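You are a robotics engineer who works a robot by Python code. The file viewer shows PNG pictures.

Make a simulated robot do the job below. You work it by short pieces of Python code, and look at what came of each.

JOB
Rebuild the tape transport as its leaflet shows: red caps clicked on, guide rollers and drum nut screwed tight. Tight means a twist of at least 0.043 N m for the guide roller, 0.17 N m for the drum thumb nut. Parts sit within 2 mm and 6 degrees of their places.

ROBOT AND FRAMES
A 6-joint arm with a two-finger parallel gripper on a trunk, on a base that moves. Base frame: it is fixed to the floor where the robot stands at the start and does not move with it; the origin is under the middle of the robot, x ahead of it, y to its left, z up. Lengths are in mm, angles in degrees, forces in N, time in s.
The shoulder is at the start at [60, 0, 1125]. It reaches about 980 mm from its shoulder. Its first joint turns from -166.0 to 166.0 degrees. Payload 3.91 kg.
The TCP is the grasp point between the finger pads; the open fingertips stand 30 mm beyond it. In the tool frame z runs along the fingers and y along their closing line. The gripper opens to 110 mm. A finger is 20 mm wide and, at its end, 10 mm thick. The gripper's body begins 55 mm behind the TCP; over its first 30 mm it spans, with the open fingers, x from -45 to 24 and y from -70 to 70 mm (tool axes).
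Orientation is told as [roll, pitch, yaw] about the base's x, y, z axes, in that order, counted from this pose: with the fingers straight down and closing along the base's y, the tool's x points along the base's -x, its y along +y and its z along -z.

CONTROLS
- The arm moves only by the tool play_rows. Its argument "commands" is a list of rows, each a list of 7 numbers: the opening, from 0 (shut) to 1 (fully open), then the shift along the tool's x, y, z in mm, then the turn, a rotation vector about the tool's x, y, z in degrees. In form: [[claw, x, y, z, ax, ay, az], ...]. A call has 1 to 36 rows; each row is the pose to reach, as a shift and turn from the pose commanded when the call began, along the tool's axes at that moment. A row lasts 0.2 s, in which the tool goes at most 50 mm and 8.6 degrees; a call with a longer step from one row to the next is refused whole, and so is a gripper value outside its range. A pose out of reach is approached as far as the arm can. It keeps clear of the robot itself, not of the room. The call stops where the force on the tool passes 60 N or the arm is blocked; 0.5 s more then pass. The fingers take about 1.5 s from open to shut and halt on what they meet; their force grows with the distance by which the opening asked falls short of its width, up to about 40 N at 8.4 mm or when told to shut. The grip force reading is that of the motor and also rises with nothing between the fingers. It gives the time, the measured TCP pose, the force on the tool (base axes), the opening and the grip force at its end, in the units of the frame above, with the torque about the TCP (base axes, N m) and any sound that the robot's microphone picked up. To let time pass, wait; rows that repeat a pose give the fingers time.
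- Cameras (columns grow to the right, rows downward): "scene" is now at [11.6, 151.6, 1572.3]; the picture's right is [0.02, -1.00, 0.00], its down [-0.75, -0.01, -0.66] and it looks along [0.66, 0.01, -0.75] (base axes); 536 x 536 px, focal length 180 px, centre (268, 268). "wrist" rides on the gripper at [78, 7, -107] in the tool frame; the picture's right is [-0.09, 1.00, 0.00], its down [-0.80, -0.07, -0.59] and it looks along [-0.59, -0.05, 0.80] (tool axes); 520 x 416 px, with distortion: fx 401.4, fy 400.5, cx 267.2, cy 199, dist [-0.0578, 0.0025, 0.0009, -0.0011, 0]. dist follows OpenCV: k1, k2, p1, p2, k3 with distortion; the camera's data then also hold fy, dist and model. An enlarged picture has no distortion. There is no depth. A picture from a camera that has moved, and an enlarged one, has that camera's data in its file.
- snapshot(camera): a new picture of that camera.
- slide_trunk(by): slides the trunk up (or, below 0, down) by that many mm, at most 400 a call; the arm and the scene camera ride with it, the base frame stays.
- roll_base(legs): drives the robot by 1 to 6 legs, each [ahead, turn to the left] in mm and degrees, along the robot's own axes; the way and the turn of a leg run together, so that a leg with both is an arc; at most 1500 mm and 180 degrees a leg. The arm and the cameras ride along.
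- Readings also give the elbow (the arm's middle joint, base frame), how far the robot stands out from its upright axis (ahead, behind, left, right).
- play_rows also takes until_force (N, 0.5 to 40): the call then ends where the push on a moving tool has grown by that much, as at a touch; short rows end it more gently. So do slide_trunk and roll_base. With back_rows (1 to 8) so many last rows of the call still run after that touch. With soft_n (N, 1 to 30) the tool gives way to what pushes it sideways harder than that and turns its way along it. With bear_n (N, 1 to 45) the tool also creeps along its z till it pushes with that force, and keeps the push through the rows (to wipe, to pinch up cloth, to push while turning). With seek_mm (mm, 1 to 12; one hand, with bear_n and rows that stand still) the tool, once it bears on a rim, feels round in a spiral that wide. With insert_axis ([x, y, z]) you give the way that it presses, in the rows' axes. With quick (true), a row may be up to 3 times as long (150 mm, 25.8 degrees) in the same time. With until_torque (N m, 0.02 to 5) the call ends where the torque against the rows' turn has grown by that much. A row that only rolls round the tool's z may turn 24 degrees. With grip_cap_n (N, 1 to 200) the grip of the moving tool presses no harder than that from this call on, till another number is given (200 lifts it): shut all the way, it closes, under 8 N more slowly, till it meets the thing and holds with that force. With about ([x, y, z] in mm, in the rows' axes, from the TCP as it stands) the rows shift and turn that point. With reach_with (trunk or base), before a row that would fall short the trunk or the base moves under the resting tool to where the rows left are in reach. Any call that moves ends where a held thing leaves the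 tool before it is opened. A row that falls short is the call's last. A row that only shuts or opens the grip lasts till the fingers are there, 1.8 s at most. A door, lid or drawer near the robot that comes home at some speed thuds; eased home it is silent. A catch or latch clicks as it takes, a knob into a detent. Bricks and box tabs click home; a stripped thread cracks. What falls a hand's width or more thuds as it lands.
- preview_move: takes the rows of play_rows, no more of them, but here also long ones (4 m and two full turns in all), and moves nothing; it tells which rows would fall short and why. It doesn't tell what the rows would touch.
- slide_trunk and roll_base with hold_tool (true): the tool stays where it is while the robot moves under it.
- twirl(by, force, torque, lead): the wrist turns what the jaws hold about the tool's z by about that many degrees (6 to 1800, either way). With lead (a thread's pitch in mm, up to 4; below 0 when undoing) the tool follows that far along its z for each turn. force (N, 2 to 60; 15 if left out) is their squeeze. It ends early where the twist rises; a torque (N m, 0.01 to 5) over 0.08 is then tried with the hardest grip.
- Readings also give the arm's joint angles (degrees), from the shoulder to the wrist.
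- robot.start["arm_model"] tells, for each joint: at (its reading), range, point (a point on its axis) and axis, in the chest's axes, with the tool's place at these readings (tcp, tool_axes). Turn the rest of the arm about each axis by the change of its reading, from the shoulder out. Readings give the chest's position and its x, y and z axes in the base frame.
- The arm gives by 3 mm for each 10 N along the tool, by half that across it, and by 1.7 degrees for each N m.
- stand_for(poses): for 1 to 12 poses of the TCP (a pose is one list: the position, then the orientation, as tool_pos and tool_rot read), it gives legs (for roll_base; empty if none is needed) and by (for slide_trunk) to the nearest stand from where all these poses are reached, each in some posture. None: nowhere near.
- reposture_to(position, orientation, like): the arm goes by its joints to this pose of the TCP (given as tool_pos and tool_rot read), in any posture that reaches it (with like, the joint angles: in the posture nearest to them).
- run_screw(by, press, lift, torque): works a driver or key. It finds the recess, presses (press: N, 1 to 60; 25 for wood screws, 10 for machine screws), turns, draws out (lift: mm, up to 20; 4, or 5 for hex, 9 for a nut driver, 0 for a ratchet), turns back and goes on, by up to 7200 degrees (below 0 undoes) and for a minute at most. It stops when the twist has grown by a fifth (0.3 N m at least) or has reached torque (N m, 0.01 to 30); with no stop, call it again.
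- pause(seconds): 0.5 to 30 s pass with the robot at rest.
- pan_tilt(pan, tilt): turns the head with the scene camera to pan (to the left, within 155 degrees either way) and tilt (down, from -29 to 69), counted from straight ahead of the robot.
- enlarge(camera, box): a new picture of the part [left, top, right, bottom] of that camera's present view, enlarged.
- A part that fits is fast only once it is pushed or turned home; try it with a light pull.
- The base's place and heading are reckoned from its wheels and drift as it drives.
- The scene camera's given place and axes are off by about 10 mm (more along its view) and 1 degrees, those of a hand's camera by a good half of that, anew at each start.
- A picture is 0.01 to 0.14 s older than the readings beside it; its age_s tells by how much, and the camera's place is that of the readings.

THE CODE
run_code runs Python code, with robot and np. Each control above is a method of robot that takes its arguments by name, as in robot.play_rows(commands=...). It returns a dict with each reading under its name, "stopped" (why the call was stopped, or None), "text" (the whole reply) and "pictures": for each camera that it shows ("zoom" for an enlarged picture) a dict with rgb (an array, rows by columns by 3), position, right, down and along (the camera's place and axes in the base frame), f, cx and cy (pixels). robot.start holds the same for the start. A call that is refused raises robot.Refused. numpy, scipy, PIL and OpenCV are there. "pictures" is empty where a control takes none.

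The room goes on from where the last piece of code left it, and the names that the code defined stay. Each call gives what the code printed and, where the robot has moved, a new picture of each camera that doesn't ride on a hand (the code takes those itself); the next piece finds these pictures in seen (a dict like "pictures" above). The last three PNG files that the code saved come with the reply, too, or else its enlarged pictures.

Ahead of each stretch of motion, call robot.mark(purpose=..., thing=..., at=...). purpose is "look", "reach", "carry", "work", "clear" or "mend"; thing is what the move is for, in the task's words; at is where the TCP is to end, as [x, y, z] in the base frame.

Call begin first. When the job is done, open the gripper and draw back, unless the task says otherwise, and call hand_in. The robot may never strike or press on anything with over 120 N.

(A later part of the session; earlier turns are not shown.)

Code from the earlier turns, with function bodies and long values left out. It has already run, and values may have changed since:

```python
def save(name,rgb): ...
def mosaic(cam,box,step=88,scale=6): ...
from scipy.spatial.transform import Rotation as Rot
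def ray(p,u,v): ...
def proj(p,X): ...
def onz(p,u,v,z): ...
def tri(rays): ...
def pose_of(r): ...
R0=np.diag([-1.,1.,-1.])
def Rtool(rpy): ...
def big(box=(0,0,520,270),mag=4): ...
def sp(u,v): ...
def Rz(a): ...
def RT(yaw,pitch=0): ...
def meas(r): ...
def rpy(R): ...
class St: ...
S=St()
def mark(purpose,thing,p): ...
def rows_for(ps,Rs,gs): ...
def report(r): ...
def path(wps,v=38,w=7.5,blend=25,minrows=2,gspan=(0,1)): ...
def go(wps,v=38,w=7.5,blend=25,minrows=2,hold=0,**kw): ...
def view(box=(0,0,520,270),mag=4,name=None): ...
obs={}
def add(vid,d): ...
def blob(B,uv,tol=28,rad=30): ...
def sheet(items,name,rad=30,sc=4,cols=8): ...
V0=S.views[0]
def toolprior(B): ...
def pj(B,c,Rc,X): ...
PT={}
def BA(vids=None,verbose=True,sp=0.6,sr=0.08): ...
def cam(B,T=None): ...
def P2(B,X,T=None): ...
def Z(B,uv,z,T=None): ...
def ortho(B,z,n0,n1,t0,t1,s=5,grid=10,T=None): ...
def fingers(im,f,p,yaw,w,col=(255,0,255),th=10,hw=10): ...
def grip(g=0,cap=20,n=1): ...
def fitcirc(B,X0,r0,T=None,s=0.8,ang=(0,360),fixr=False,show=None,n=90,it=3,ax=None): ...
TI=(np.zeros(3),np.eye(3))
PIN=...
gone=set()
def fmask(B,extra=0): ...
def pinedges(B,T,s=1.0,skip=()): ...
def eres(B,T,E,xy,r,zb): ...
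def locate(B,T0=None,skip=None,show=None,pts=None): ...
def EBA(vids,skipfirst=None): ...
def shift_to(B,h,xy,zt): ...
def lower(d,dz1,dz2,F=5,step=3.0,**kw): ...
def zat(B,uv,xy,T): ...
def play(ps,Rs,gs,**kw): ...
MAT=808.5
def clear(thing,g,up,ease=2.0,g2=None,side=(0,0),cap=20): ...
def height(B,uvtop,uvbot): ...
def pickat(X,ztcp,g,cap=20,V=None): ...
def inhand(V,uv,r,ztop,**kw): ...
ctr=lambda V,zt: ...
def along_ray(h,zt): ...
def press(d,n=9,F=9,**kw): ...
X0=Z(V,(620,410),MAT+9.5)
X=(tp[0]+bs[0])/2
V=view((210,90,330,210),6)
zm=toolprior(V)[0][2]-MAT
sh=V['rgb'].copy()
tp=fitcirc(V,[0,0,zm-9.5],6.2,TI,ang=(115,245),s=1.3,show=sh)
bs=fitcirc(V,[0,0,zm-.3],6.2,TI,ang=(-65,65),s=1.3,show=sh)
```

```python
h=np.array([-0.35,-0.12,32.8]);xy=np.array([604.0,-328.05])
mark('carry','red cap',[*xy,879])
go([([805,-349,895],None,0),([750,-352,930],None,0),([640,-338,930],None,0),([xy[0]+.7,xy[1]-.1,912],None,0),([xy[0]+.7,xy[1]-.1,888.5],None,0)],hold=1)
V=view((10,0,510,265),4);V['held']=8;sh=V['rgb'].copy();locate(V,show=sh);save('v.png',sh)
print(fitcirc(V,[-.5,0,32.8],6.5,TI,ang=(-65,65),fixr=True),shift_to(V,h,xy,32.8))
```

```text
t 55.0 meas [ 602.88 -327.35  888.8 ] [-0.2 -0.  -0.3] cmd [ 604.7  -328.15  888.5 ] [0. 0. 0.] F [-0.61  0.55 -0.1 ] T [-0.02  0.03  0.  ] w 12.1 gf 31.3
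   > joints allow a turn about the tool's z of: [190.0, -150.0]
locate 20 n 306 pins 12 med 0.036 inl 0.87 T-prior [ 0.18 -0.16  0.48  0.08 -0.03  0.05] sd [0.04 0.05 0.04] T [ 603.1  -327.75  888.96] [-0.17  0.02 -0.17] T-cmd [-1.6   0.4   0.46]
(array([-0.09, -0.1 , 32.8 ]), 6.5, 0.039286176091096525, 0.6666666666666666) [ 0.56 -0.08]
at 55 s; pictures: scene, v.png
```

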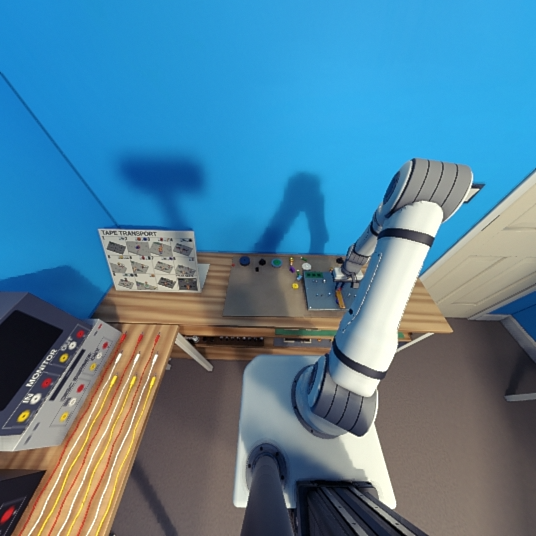

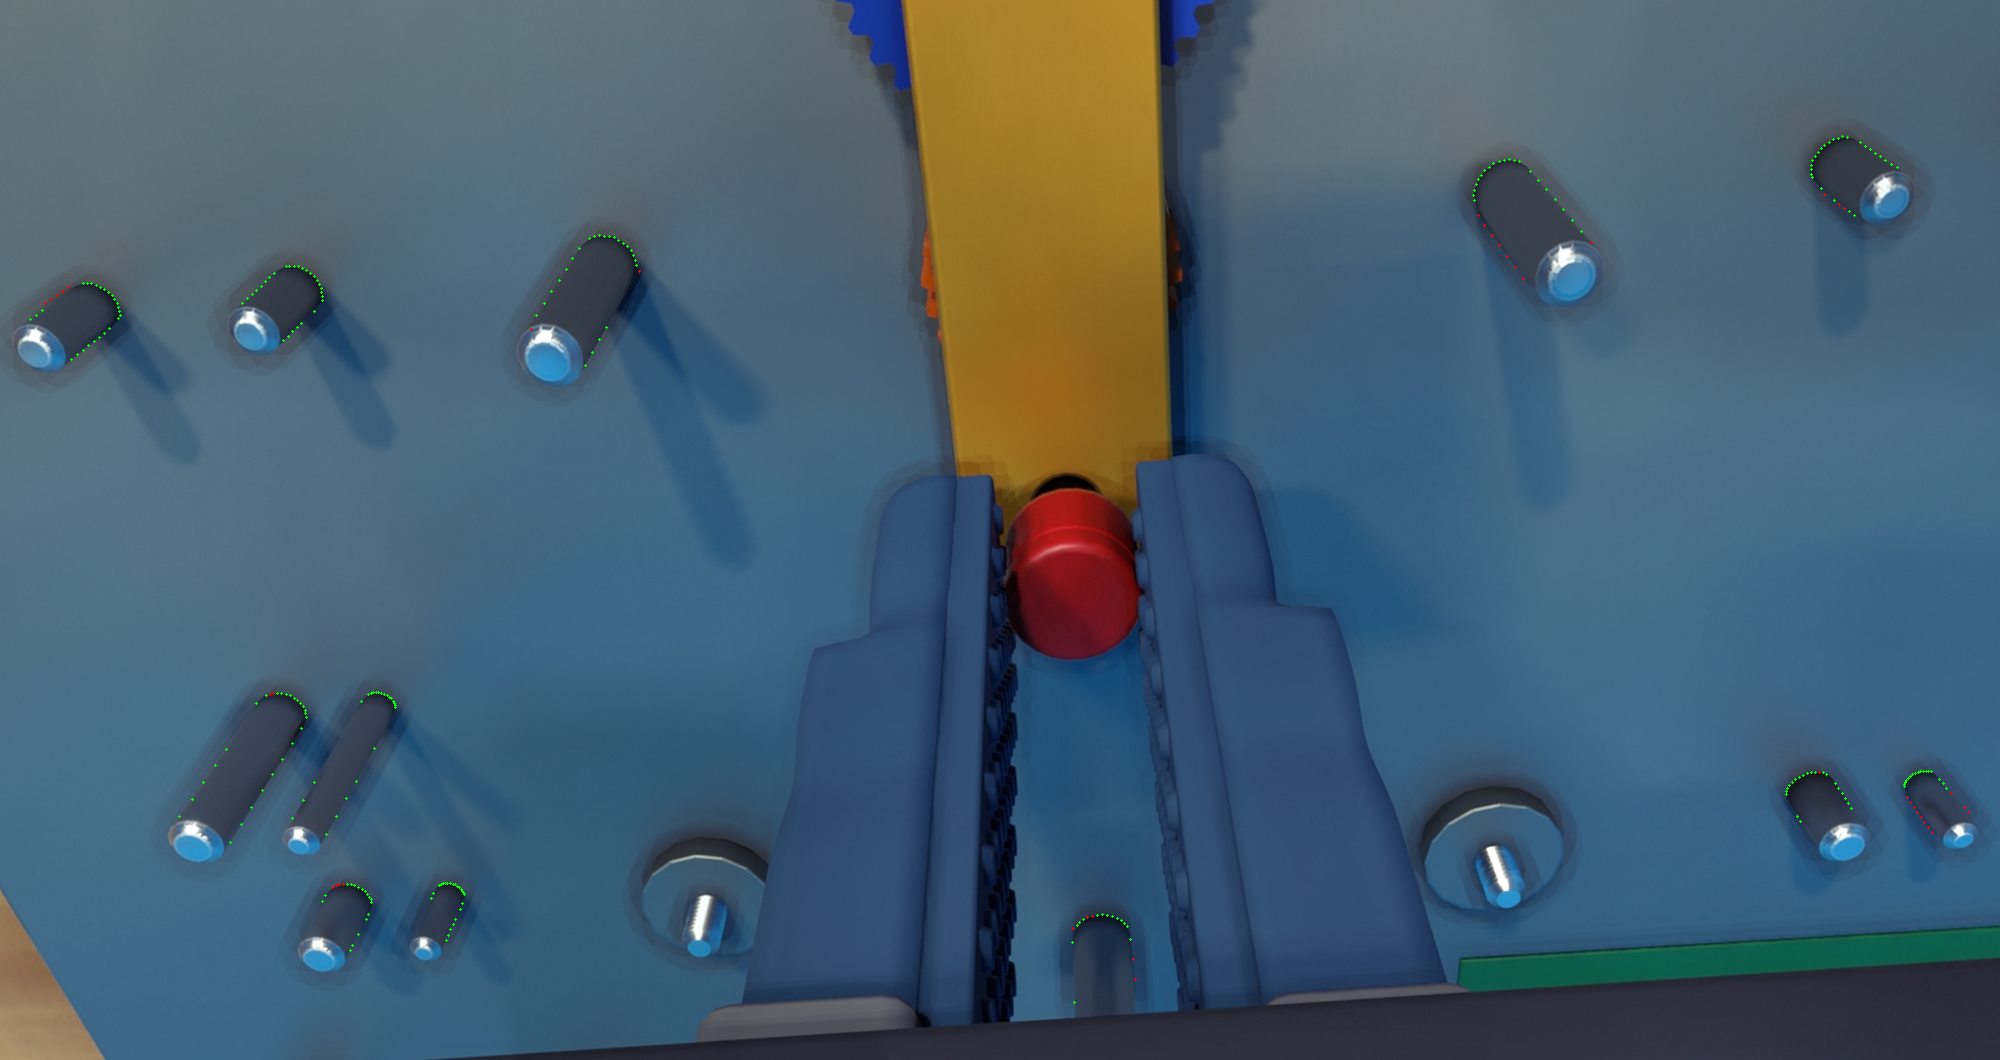

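```python
add(V['id'],dict(gR=(699,948),gL=(1508,899),pinch=(195,847),capstan=(299,844),hRb=(318,959),hRs=(423,952),hLb=(1845,848),hLs=(1961,839),reelR=(548,357),reelL=(1572,276),bR1=(250,333),bR2=(36,351),bL1=(1890,199)))
press((0.65,-0.1),6,F=8)
V=view((10,0,510,265),4);V['held']=8;locate(V);save('v.png',V['rgb'][350:750,850:1300])
```

```text
t 56.4 meas [ 603.62 -328.08  879.5 ] [-0.2 -0.1 -0.2] cmd [ 605.35 -328.25  879.5 ] [0. 0. 0.] F [-0.39  0.55  8.8 ] T [-0.    0.04  0.03] w 12.1 gf 31.3
   > mean force: [-0.26, -0.11, 3.75]
   > joints allow a turn about the tool's z of: [190.0, -150.0]
locate 21 n 295 pins 12 med 0.037 inl 0.9 T-prior [ 0.26  0.02  1.15  0.03 -0.01 -0.  ] sd [0.03 0.04 0.04] T [ 604.02 -327.61  880.05] [-0.2  -0.06 -0.15] T-cmd [-1.33  0.64  0.55]
at 56 s; pictures: scene, v.png
```

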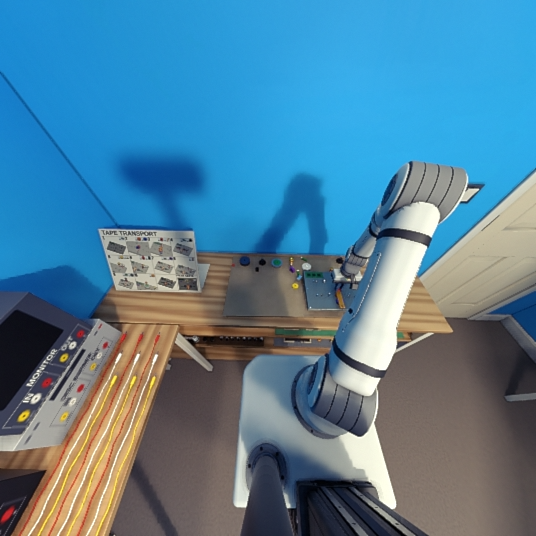

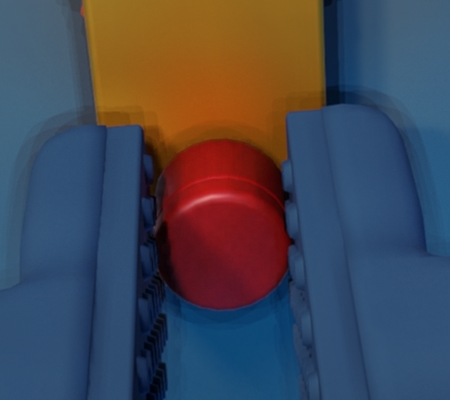

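```python
mark('work','red cap',[*xy,879])
press((0,0),5,F=22)
V=view((10,0,510,265),4);V['held']=8;locate(V);save('v.png',V['rgb'][350:750,850:1300])
print(fitcirc(V,[-.9,-.1,23.3],6.5,TI,ang=(115,245),fixr=True))
```

```text
t 57.7 meas [ 603.91 -327.11  878.3 ] [-0.2 -0.3 -0.1] cmd [ 605.35 -328.25  878.3 ] [0. 0. 0.] F [ 1.5  0.9 20.1] T [0.04 0.01 0.04] w 12.1 gf 29.7
   > mean force: [-1.27, 0.16, 17.94]
   > joints allow a turn about the tool's z of: [190.0, -150.0]
   > heard: snap
locate 22 n 297 pins 12 med 0.036 inl 0.89 T-prior [-0.15 -0.6   0.49  0.06  0.05 -0.06] sd [0.03 0.04 0.04] T [ 604.09 -327.94  878.64] [-0.24 -0.21 -0.13] T-cmd [-1.26  0.31  0.34]
(array([-0.58, -0.08, 23.3 ]), 6.5, 0.04025701510768043, 0.8444444444444444)
at 58 s; pictures: scene, v.png
```

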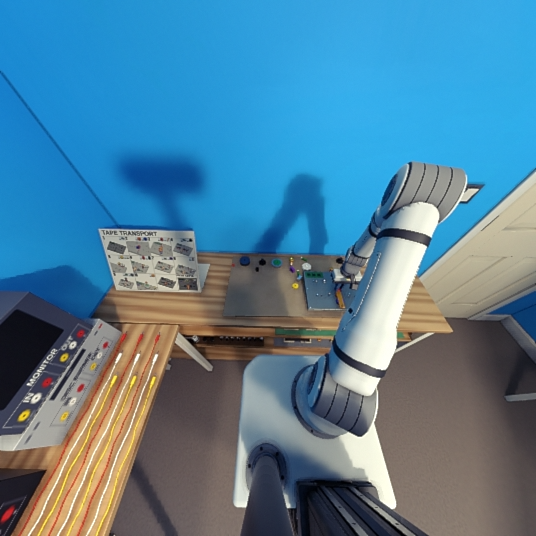

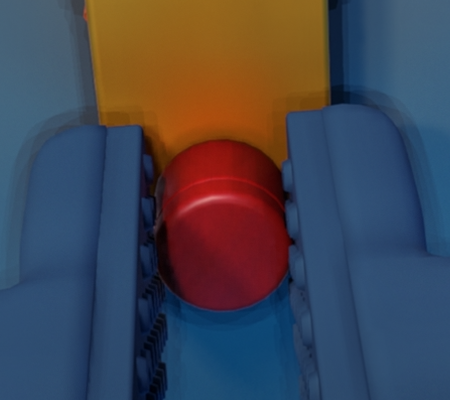

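```python
def lift(dz,n=3,hold=3):
    ps=[S.p+[0,0,dz*(i+1)/n] for i in range(n)];ps+=[ps[-1]]*hold
    return play(ps,[S.R]*len(ps),[S.g]*len(ps))
r=lift(7.0)
```

```text
t 59.0 meas [ 603.91 -327.11  878.3 ] [-0.3 -0.2 -0.1] cmd [ 605.35 -328.25  885.3 ] [0. 0. 0.] F [ 1.47 -1.92  3.3 ] T [-0.04 -0.06  0.04] w 12.1 gf 30.6
   > mean force: [2.02, -1.5, 2.43]
   > joints allow a turn about the tool's z of: [190.0, -150.0]
at 59 s; pictures: scene
```

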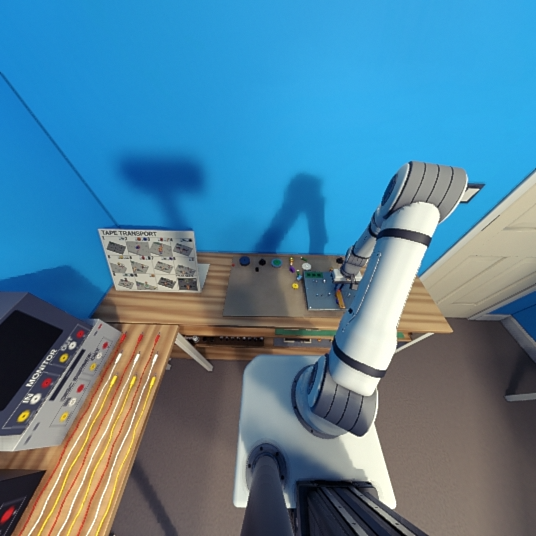

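```python
r=lift(2.2,1,3);fz=r['mean force'][2];print(fz)
if fz<-1.2:
    clear('red cap',21,38,ease=0)
    X=PT['o_capR'];mark('reach','red cap',[X[0],X[1],841])
    go([([660,-385,925],RT(4),22),([760,-448,918],RT(10),22),([X[0],X[1],885],None,22)],hold=1)
    V=view((120,0,420,265),4,'v.png');Vh=V
```

```text
t 59.9 meas [ 603.96 -327.02  878.3 ] [-0.3 -0.2 -0.1] cmd [ 605.35 -328.25  887.5 ] [0. 0. 0.] F [ 1.28 -2.49 -2.1 ] T [-0.07 -0.07  0.05] w 12.1 gf 31.2
   > mean force: [2.67, -1.31, -2.54]
   > joints allow a turn about the tool's z of: [190.0, -150.0]
-2.54
t 61.7 meas [ 603.92 -326.88  917.  ] [ 0.2 -0.2 -0.2] cmd [ 605.35 -328.25  925.5 ] [0. 0. 0.] F [-0.16  0.54 -0.3 ] T [0.02 0.04 0.03] w 21.0 gf 0.1
   > joints allow a turn about the tool's z of: [190.0, -150.0]
t 64.0 meas [ 779.96 -458.97  884.5 ] [-0.1  0.2 10.1] cmd [ 781.55 -459.29  885.  ] [ 0.  0. 10.] F [-0.12  0.41  0.5 ] T [ 0.01  0.02 -0.03] w 22.2 gf 0.0
   > joints allow a turn about the tool's z of: [210.0, -130.0]
at 64 s; pictures: scene, v.png
```

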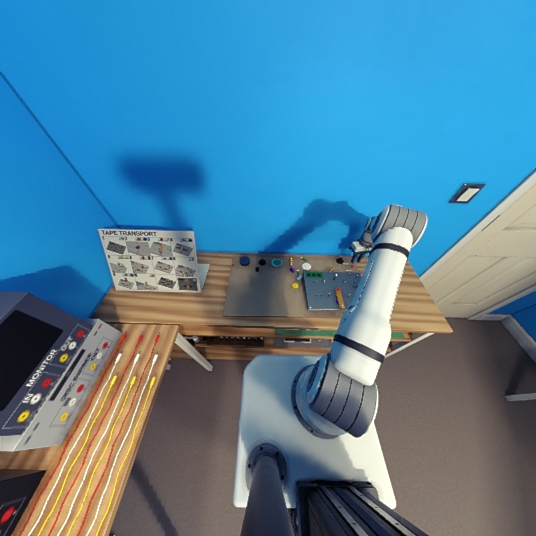

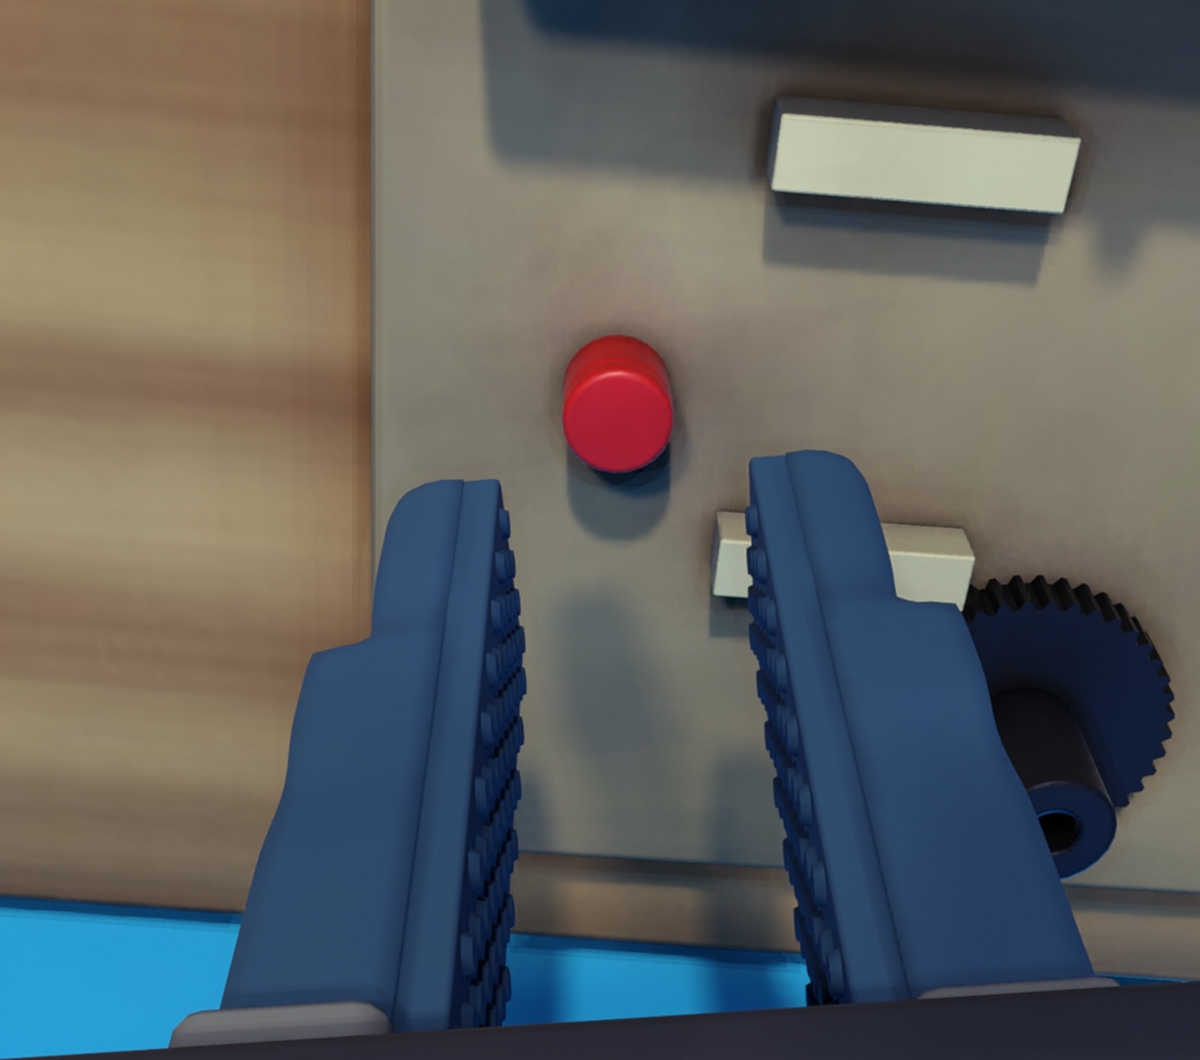

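```python
def capfind(V,uv):
    yaw=rpy(S.R)[2];X0=Z(V,uv,MAT+9.5)
    tp=fitcirc(V,X0,6.45,ang=(yaw-100,yaw+100),s=1.0);bs=fitcirc(V,[*tp[0][:2],MAT+.3],6.45,ang=(yaw+120,yaw+240),fixr=True,s=1.0);print(tp,bs,toolprior(V)[0]-S.p)
    return (tp[0]+bs[0])/2
def caphand():
    V=view((210,90,330,210),6);zm=(toolprior(V)[0][2]*2+S.p[2]+0.3)/3-MAT;sh=V['rgb'].copy()
    tp=fitcirc(V,[0,0,zm-9.7],6.5,TI,ang=(115,245),s=1.3,show=sh,fixr=True);bs=fitcirc(V,[0,0,zm-.3],6.5,TI,ang=(-65,65),s=1.3,show=sh,fixr=True);print(zm,tp,bs)
    save('g.png',sh);return np.array([*(tp[0][:2]+bs[0][:2])/2,zm])
add(V['id'],dict(w1a=(780,113),w1b=(771,190),w1c=(1063,213),w1d=(1080,138)))
X=capfind(V,(617.5,420));pickat(X,840.5,21,cap=35);h=caphand()
xy=np.array([521.9,-327.15])
mark('carry','red cap',[*xy,879])
go([([779,-457,895],None,0),([730,-435,922],RT(8),0),([545,-338,918],RT(0),0),([xy[0]+1.2+h[0],xy[1]-.1,908],None,0),([xy[0]+1.2+h[0],xy[1]-.1,888.5],None,0)],hold=1)
V=view((10,0,510,265),4);V['held']=8;sh=V['rgb'].copy();locate(V,show=sh);save('v.png',sh)
print(h,shift_to(V,h,xy,32.8))
```

```text
(array([ 782.18, -459.66,  818.  ]), np.float64(6.331802744210368), 0.03887514620985799, 0.8555555555555555) (array([ 781.71, -459.75,  808.8 ]), 6.45, 0.020238682800183483, 1.0) [-1.29  0.32 -0.39]
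t 65.4 meas [ 781.37 -459.72  840.7 ] [-0.1  0.1 10.2] cmd [ 783.24 -460.02  840.89] [ 0.  0. 10.] F [ 1.14  0.64 -0.1 ] T [ 0.01 -0.03  0.05] w 22.2 gf 0.1
   > joints allow a turn about the tool's z of: [210.0, -130.0]
t 66.3 meas [ 781.73 -459.69  840.6 ] [-0.1  0.2 10.2] cmd [ 783.24 -460.02  840.89] [ 0.  0. 10.] F [-0.18  0.09 -0.6 ] T [ 0.03 -0.01  0.  ] w 11.9 gf 31.5
   > mean force: [-0.19, 0.02, -0.2]
   > joints allow a turn about the tool's z of: [210.0, -130.0]
32.647198654154295 (array([-1.09, -0.09, 22.95]), 6.5, 0.010624588597583084, 0.9444444444444444) (array([-0.9 , -0.07, 32.35]), 6.5, 0.02708421555181184, 0.9666666666666667)
t 69.3 meas [ 520.23 -326.52  887.2 ] [ 0.1  0.1 -0. ] cmd [ 522.1  -327.25  888.5 ] [0. 0. 0.] F [ 0.22 -0.01  0.1 ] T [ 0.01 -0.03  0.  ] w 11.9 gf 31.4
   > joints allow a turn about the tool's z of: [200.0, -140.0]
locate 25 n 102 pins 4 med 0.04 inl 0.95 T-prior [-0.2   0.05  0.44  0.   -0.    0.01] sd [0.07 0.12 0.08] T [ 520.51 -326.67  888.34] [0.07 0.14 0.07] T-cmd [-1.59  0.58 -0.16]
[-1.   -0.08 32.65] [ 0.48 -0.44]
at 69 s; pictures: scene, g.png, v.png
```

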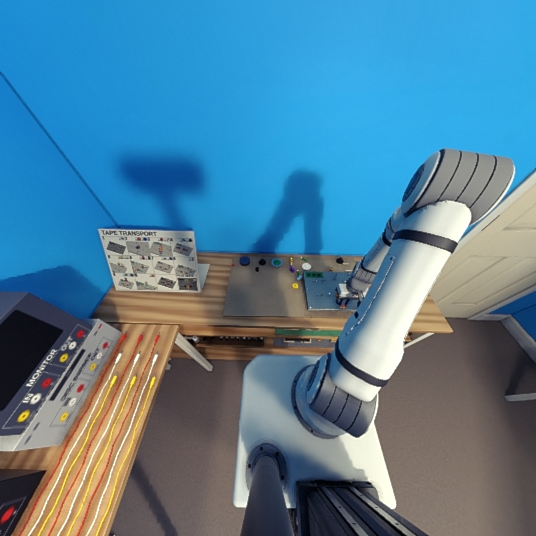

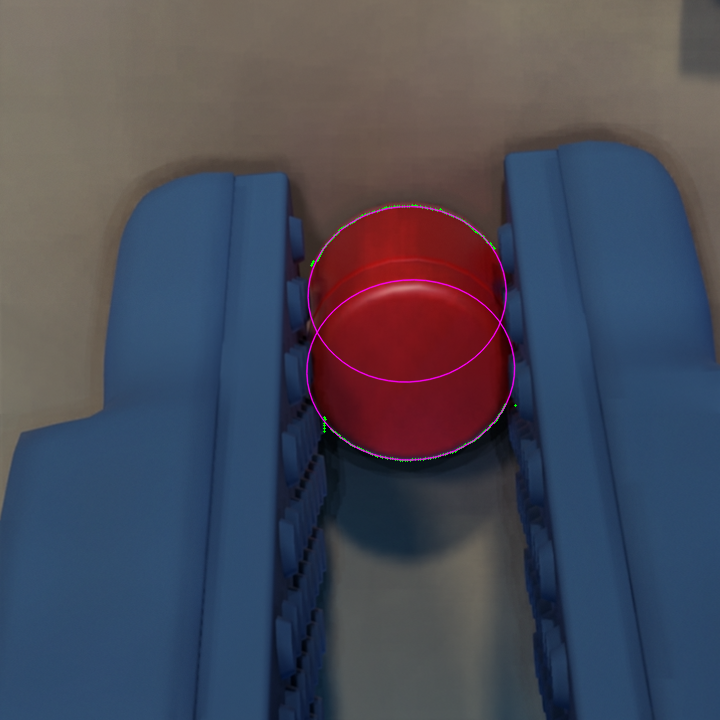

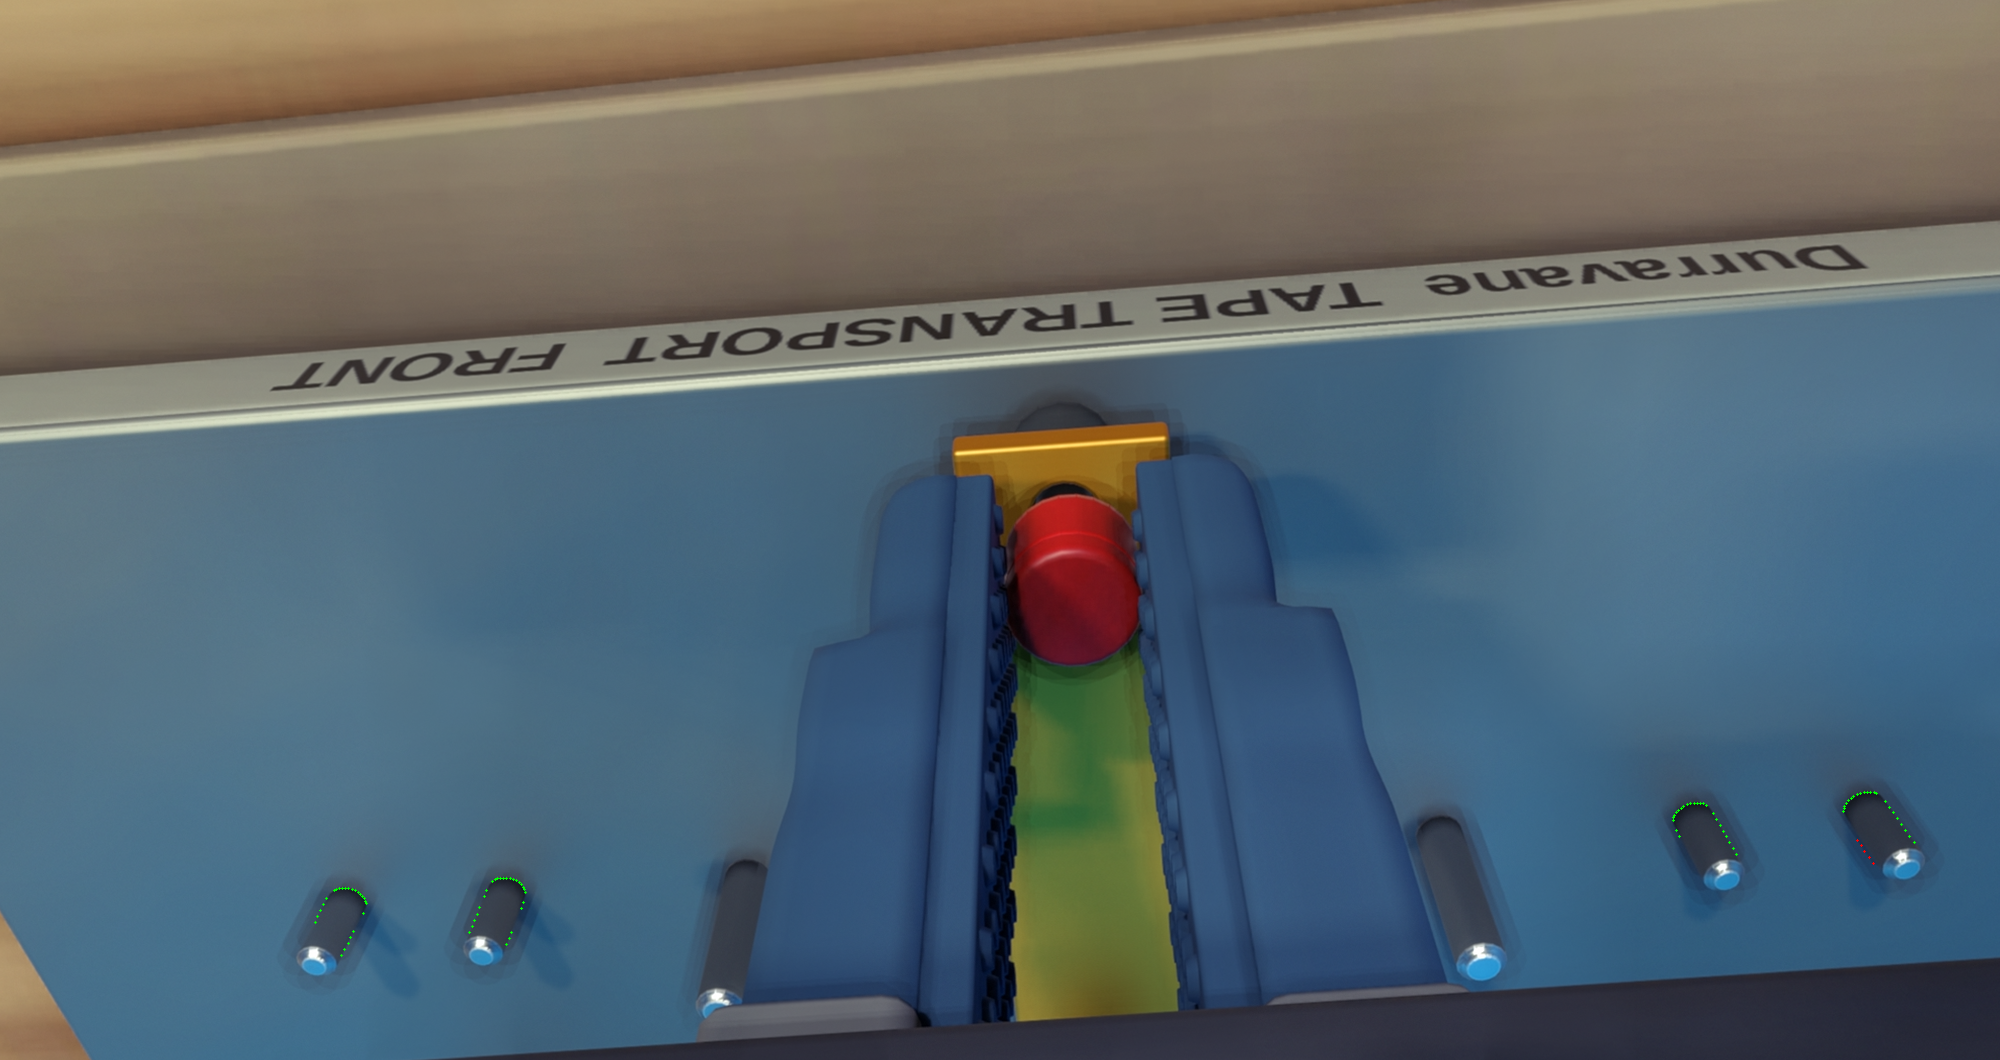

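```python
def capon(d,zseat,name='red cap'):
    r=press(d,6,F=8);z=meas(r)[0][2]
    if z>zseat+3.5: print('not down');return False
    mark('work',name,[S.p[0],S.p[1],zseat]);r=press((0,0),5,F=22)
    if 'heard' not in r['text']: print('no click');return False
    r=lift(r['wrist_force'][2]/2.55+1.1,3,3);print(r['mean force']);return True
ok=capon((0.35,-0.44),879)
V=view((10,0,510,265),4);V['held']=8;locate(V);save('v.png',V['rgb'][350:750,850:1300])
```

```text
t 70.7 meas [ 521.77 -327.46  880.1 ] [0.1 0.  0. ] cmd [ 522.45 -327.69  880.1 ] [0. 0. 0.] F [-0.32 -0.39  9.3 ] T [ 0.02  0.02 -0.03] w 11.9 gf 31.1
   > mean force: [-0.09, 0.13, 3.21]
   > joints allow a turn about the tool's z of: [200.0, -140.0]
t 71.9 meas [ 521.43 -326.82  877.2 ] [0. 0. 0.] cmd [ 522.45 -327.69  877.2 ] [0. 0. 0.] F [-1.66  1.34 21.3 ] T [0.04 0.03 0.02] w 11.8 gf 31.2
   > mean force: [-1.75, 0.4, 18.12]
   > joints allow a turn about the tool's z of: [200.0, -140.0]
   > heard: snap
t 73.2 meas [ 521.6  -326.92  877.3 ] [0.1 0.2 0. ] cmd [ 522.45 -327.69  886.65] [0. 0. 0.] F [-0.46 -0.44 -7.2 ] T [ 0.   -0.01  0.02] w 11.8 gf 30.7
   > mean force: [-0.42, -0.15, -5.95]
   > joints allow a turn about the tool's z of: [200.0, -140.0]
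[-0.42, -0.15, -5.95]
locate 26 n 108 pins 4 med 0.041 inl 0.91 T-prior [-0.36 -0.18  1.12 -0.03 -0.    0.05] sd [0.06 0.11 0.08] T [ 521.64 -327.08  878.85] [0.04 0.24 0.08] T-cmd [-0.81  0.61 -7.8 ]
at 73 s; pictures: scene, v.png
```

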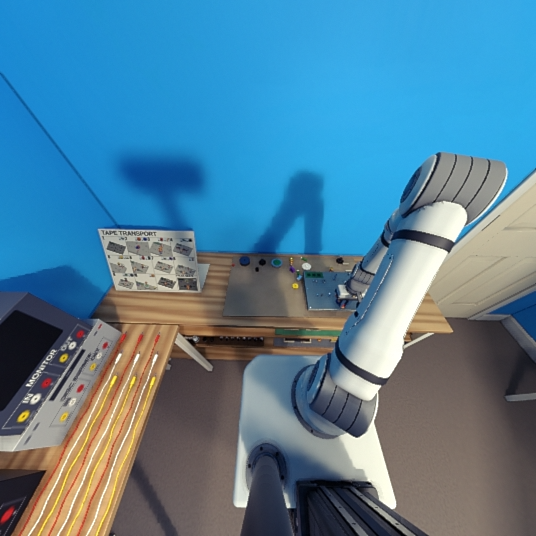

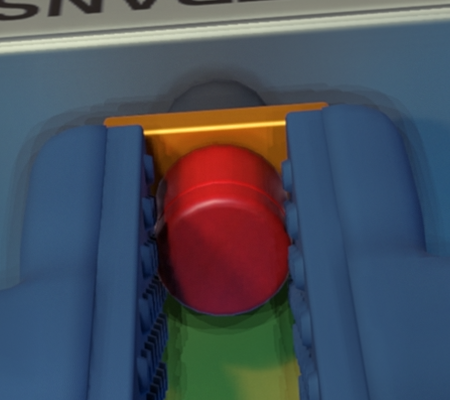

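```python
S.p[2]=881.0
clear('red cap',24,36,ease=-1.5)
Vb=S.views[10];Vc=S.views[18];Vd=S.views[23]
print([v['p'] for v in (Vb,Vc,Vd)])
for B,uv in[(Vb,(0,903)),(Vb,(800,855)),(Vb,(1550,811)),(Vc,(0,856)),(Vc,(650,815)),(Vc,(1150,782)),(Vd,(50,899)),(V0,(300,986)),(V0,(1700,907))]:
    print(Z(B,uv,806.5))
for B,uv in[(Vb,(800,758)),(Vc,(650,705)),(V0,(1000,900))]: print('mat',Z(B,uv,808.5))
for k,uv,hh in[('nut',(1354,845),10),('guide1',(1388,790),30),('b1a',(1115,852),8.5),('b1b',(1166.5,873),8.5),('b2a',(1281,575),8.5),('b2b',(1281,634),8.5),('yellow',(1379,351),10),('white',(1128.5,747),13),('drumup',(1609,765),14)]:
    print(k,Z(V0,uv,MAT+hh))
print(tri([(lambda c,Rc,B,uv:(c,(lambda d:d/np.linalg.norm(d))(Rc@[(uv[0]-B['cx'])/B['f'],(uv[1]-B['cy'])/B['f'],1])))(*cam(S.views[i]),S.views[i],uv) for i,uv in obs['o_reelR'].items()]))
z=robot.enlarge(camera='scene',box=[310,235,400,325])
```

```text
t 74.8 meas [ 522.23 -327.02  914.5 ] [0.1 0.2 0. ] cmd [ 522.45 -327.69  915.5 ] [0. 0. 0.] F [ 0.18 -0.09 -0.1 ] T [0.01 0.04 0.  ] w 23.9 gf 0.0
   > joints allow a turn about the tool's z of: [200.0, -140.0]
[array([ 790.9, -303. ,  895. ]), array([ 806.96, -348.6 ,  885.  ]), array([ 781.55, -459.29,  885.  ])]
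[ 873.26 -448.39  806.5 ]
[ 875.  -318.5  806.5]
[ 876.75 -201.89  806.5 ]
[ 874.18 -447.45  806.5 ]
[ 875.41 -350.16  806.5 ]
[ 876.05 -277.92  806.5 ]
[ 871.99 -537.56  806.5 ]
[ 873.22 -527.65  806.5 ]
[880.38  10.77 806.5 ]
mat [ 854.71 -316.43  808.5 ]
mat [ 854.68 -348.78  808.5 ]
mat [ 851.56 -251.98  808.5 ]
nut [ 828.3  -125.04  818.5 ]
guide1 [ 788.91 -121.36  838.5 ]
b1a [ 825.16 -209.7   817.  ]
b1b [ 836.66 -191.23  817.  ]
b2a [ 716.68 -156.23  817.  ]
b2b [ 738.6  -155.11  817.  ]
yellow [ 644.54 -132.25  818.5 ]
white [ 776.02 -205.09  821.5 ]
drumup [797.39 -42.59 822.5 ]
(array([ 826.18, -402.28,  833.42]), [0.512769049257743, 0.6164655338671705, 1.0375527099455646, 0.7920065995619624])
at 75 s; pictures: scene, 417_zoom.png
```

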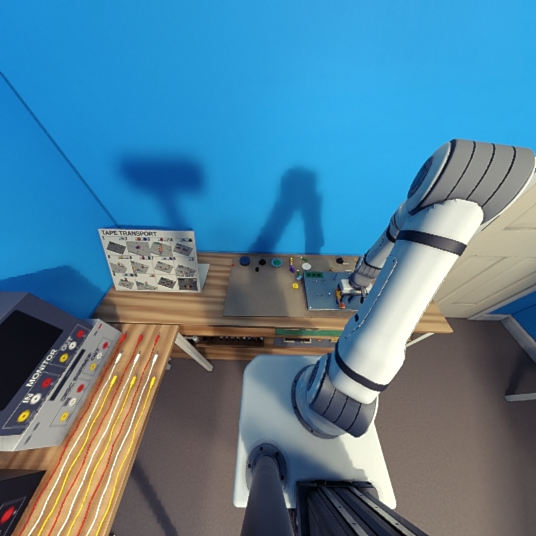

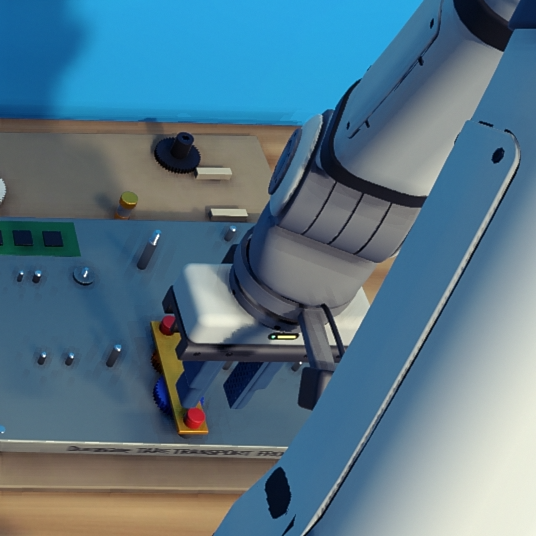

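```python
def TL(pitch): return (np.zeros(3),R0.T@Rot.from_euler('y',pitch,degrees=True).as_matrix()@R0)
def shift_to(B,h,xy,zt,pitch=0):
    p,R=B['T'];q=p+R@TL(pitch)[1].T@[h[0],h[1],zt];return np.array(xy)-q[:2]
print(TL(-10)[1]@[0,0,23])
X=np.array([826.2,-402.3]);mark('reach','reel table',[X[0]-4,X[1],850])
go([([600,-365,928],RT(0,-2),26),([770,-398,922],RT(0,-10),26),([X[0]-4,X[1],895],None,26)],hold=1)
V=view((120,0,420,265),4,'v.png');Vh=V
```

```text
[-3.99  0.   22.65]
t 77.5 meas [ 821.02 -400.75  895.6 ] [ 0.3 -9.7  0. ] cmd [ 822.2 -402.3  895. ] [  0. -10.   0.] F [ 0.24 -1.04 -0.6 ] T [-0.    0.01  0.01] w 25.8 gf 0.1
   > joints allow a turn about the tool's z of: [200.0, -140.0]
at 77 s; pictures: scene, v.png
```

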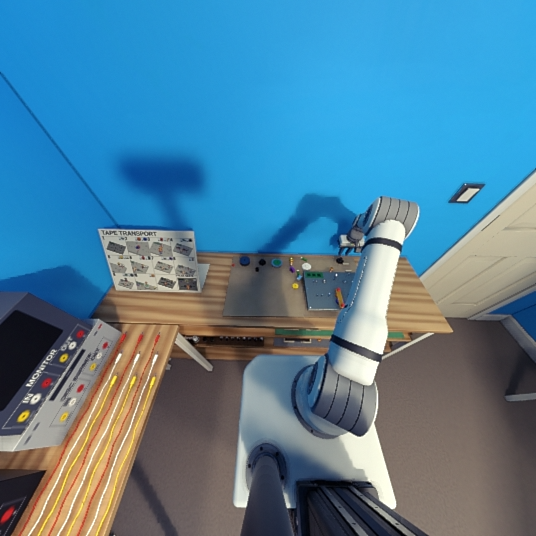

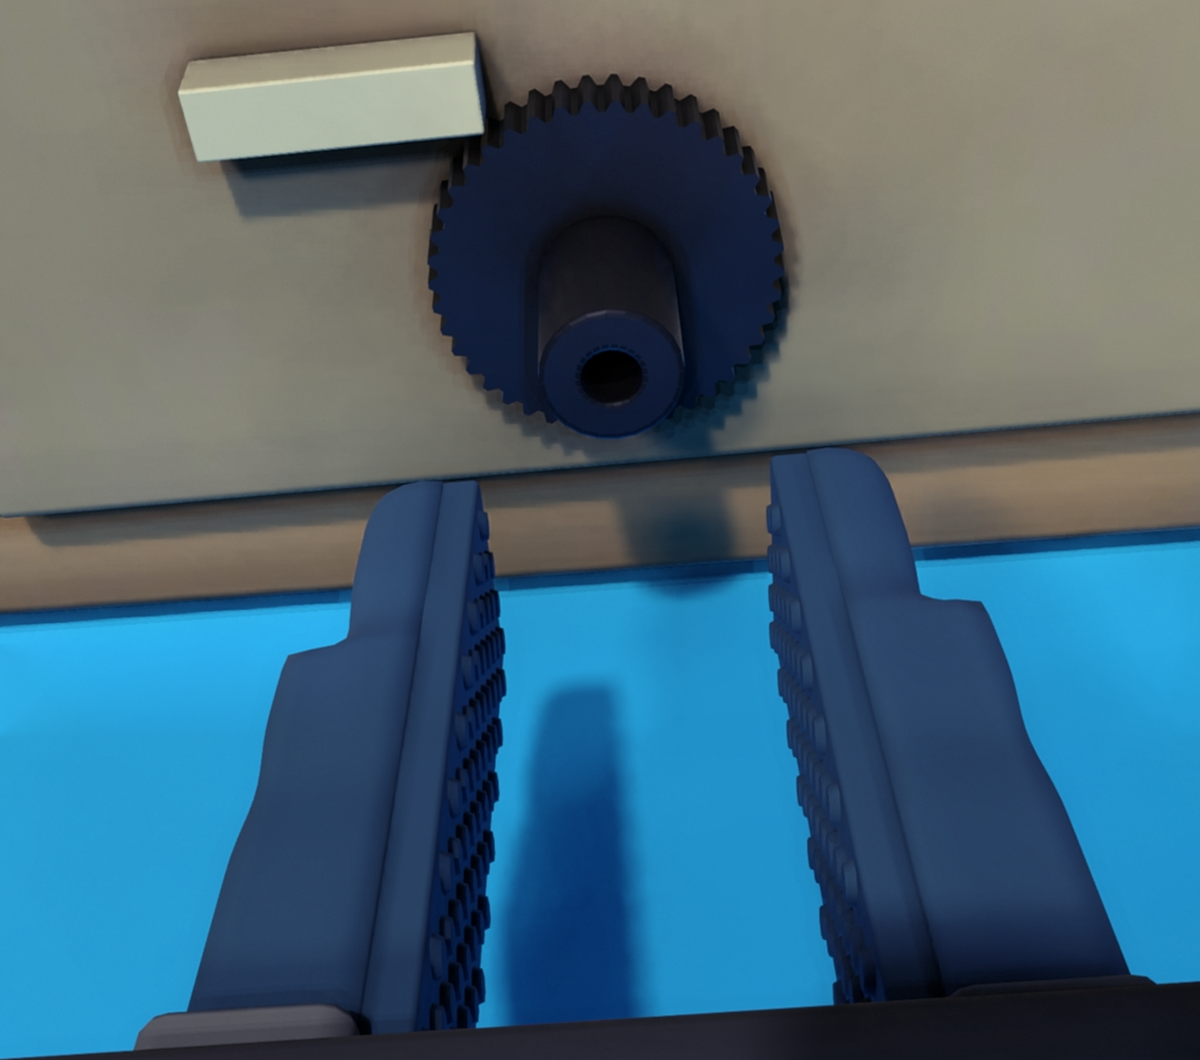

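```python
hd=height(V,(615,103),(614,74));print('disc h',hd)
a,b,c_=Z(V,(429,268),MAT+hd),Z(V,(783,250),MAT+hd),Z(V,(615,103),MAT+hd);print(a,b,c_,np.linalg.norm(a-b))
Rr=np.linalg.norm(a-b)/2;cc=np.array([c_[0]+Rr,(a[1]+b[1])/2]);print(cc,zat(V,(611,376),cc,None))
print(fitcirc(V,Z(V,(611,376),MAT+25),3.3),fitcirc(V,Z(V,(611,376),MAT+25),7.8),toolprior(V)[0]-S.p)
```

```text
disc h 7.356080486707015
[ 820.26 -422.07  815.86] [ 822.04 -380.96  815.86] [ 803.15 -399.09  815.86] 41.14301761860888
[ 823.72 -401.51] [ 823.72 -401.73  836.39]
(array([ 825.67, -401.78,  833.5 ]), np.float64(3.3751280588575114), 0.021528572213967312, 0.9222222222222223) (array([ 825.49, -401.7 ,  833.5 ]), np.float64(8.107823203887634), 0.06459827848733646, 0.7222222222222222) [-1.5   1.39  0.34]
at 77 s; pictures: none, as the robot has not moved
```

```python
pickat([823.7-4,-401.9],851.5,25,cap=22)
V=view((170,50,370,230),5);Vg=V
zm=(toolprior(V)[0][2]*2+S.p[2]+0.3)/3-MAT;print(zm);sh=V['rgb'].copy();L10=TL(-10)
print(fitcirc(V,[-4,0,zm-28],3.33,L10,s=2,show=sh),fitcirc(V,[-4,0,zm-8],8,L10,s=1.5,ang=(-60,60),fixr=True,show=sh))
save('v.png',np.clip(sh.astype(float)**0.7*5.2,0,255))
```

```text
t 78.7 meas [ 819.09 -402.66  851.2 ] [ 0.3 -9.7  0. ] cmd [ 821.2  -403.29  851.16] [  0. -10.   0.] F [-0.24 -0.44  0.7 ] T [0.01 0.03 0.02] w 25.8 gf 0.0
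   > joints allow a turn about the tool's z of: [200.0, -140.0]
t 79.8 meas [ 818.55 -402.6   851.5 ] [ 0.3 -9.7  0. ] cmd [ 821.2  -403.29  851.16] [  0. -10.   0.] F [-0.51 -0.75  0.6 ] T [ 0.01  0.03 -0.01] w 14.6 gf 21.0
   > mean force: [0.14, 0.11, 0.19]
   > joints allow a turn about the tool's z of: [200.0, -140.0]
42.48606802607594
(array([-3.9 , -0.03, 14.49]), np.float64(3.329790890491706), 0.02202148326511666, 0.6) (array([-3.93, -0.11, 34.49]), 8, 0.03731031369809168, 0.7)
at 80 s; pictures: scene, v.png
```

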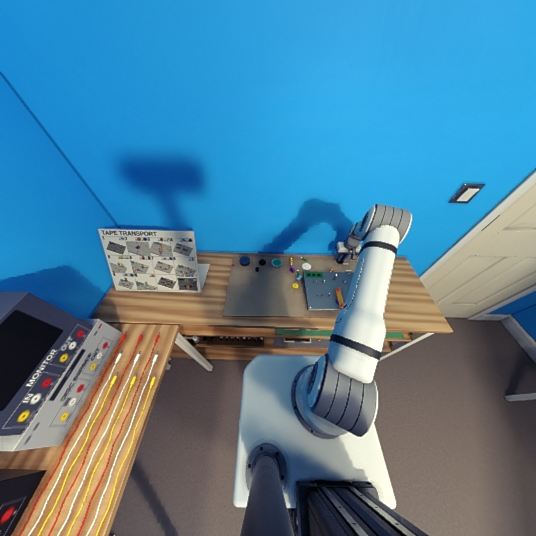

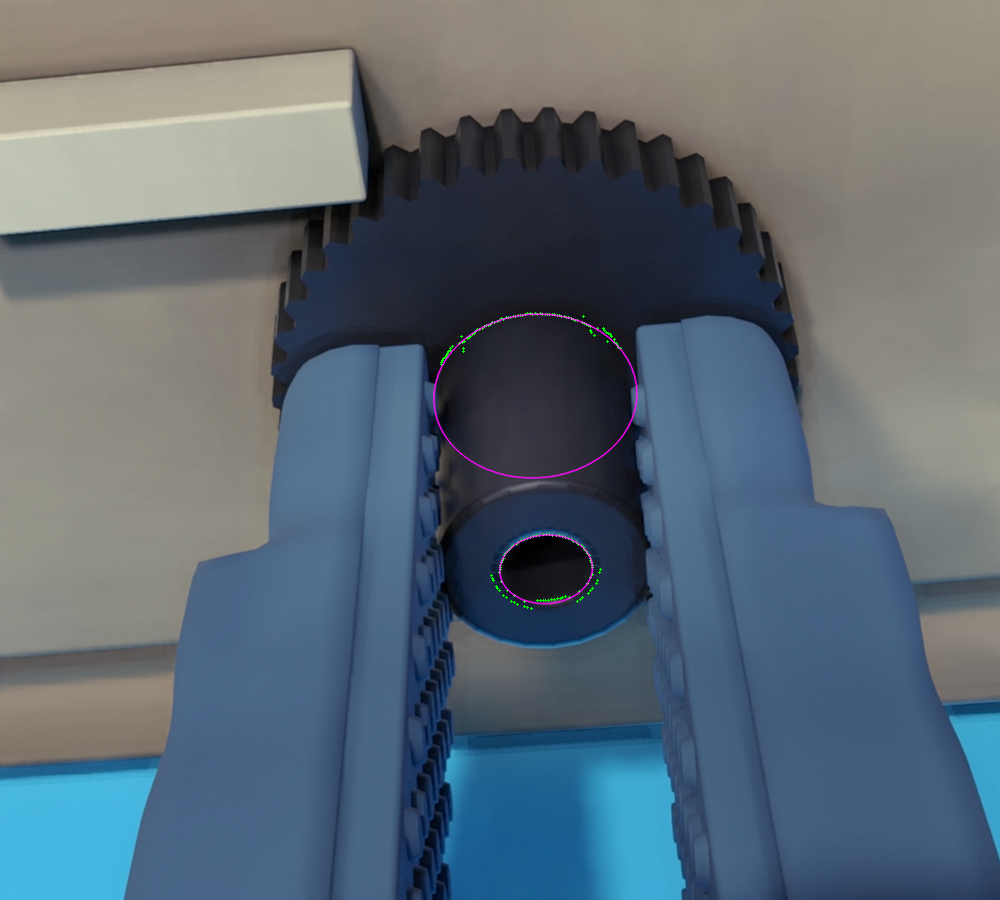

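```python
h=np.array([-3.9,-0.07,42.5]);xy=PIN['reelR']['xy'];e=np.array([xy[0]+h[0]+1.3,xy[1]-.3])
print(robot.preview_move(commands=rows_for([np.array([*e,903]),np.array([*e,873])],[S.R]*2,[0,0]))['text'])
mark('carry','reel table',[*e,873])
go([([819,-402,895],None,0),([770,-396,930],None,0),([600,-377,930],None,0),([*e,922],None,0),([*e,902],None,0)],hold=1)
V=view((10,0,510,265),4);V['held']=26;sh=V['rgb'].copy();locate(V,show=sh,skip=gone|{'reelR'});save('v.png',sh)
print(fitcirc(V,[-3.9,0,14.5],3.33,L10,s=.5),shift_to(V,h,xy,42.5,-10),S.r['joint angles'])
```

```text
every row is in reach
t 82.6 meas [ 574.06 -372.61  902.  ] [  0.1 -10.   -0.1] cmd [ 576.98 -374.16  902.  ] [  0. -10.   0.] F [ 0.17 -0.32  0.5 ] T [-0.    0.01 -0.01] w 14.6 gf 20.3
   > joints allow a turn about the tool's z of: [220.0, -120.0]
locate 29 n 81 pins 4 med 0.035 inl 0.77 T-prior [-0.07 -0.7   1.08  0.01  0.   -0.02] sd [0.08 0.09 0.09] T [ 574.48 -373.18  902.49] [ 0.07 -9.94 -0.06] T-cmd [-2.5   0.98  0.49]
(array([-3.88, -0.04, 14.5 ]), np.float64(3.2961722199716394), 0.022486352594897285, 0.7888888888888889) [ 1.24 -0.66] [32.4, 34.4, 0.0, 124.0, 22.4, 14.3, -53.6]
at 83 s; pictures: scene, v.png
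```

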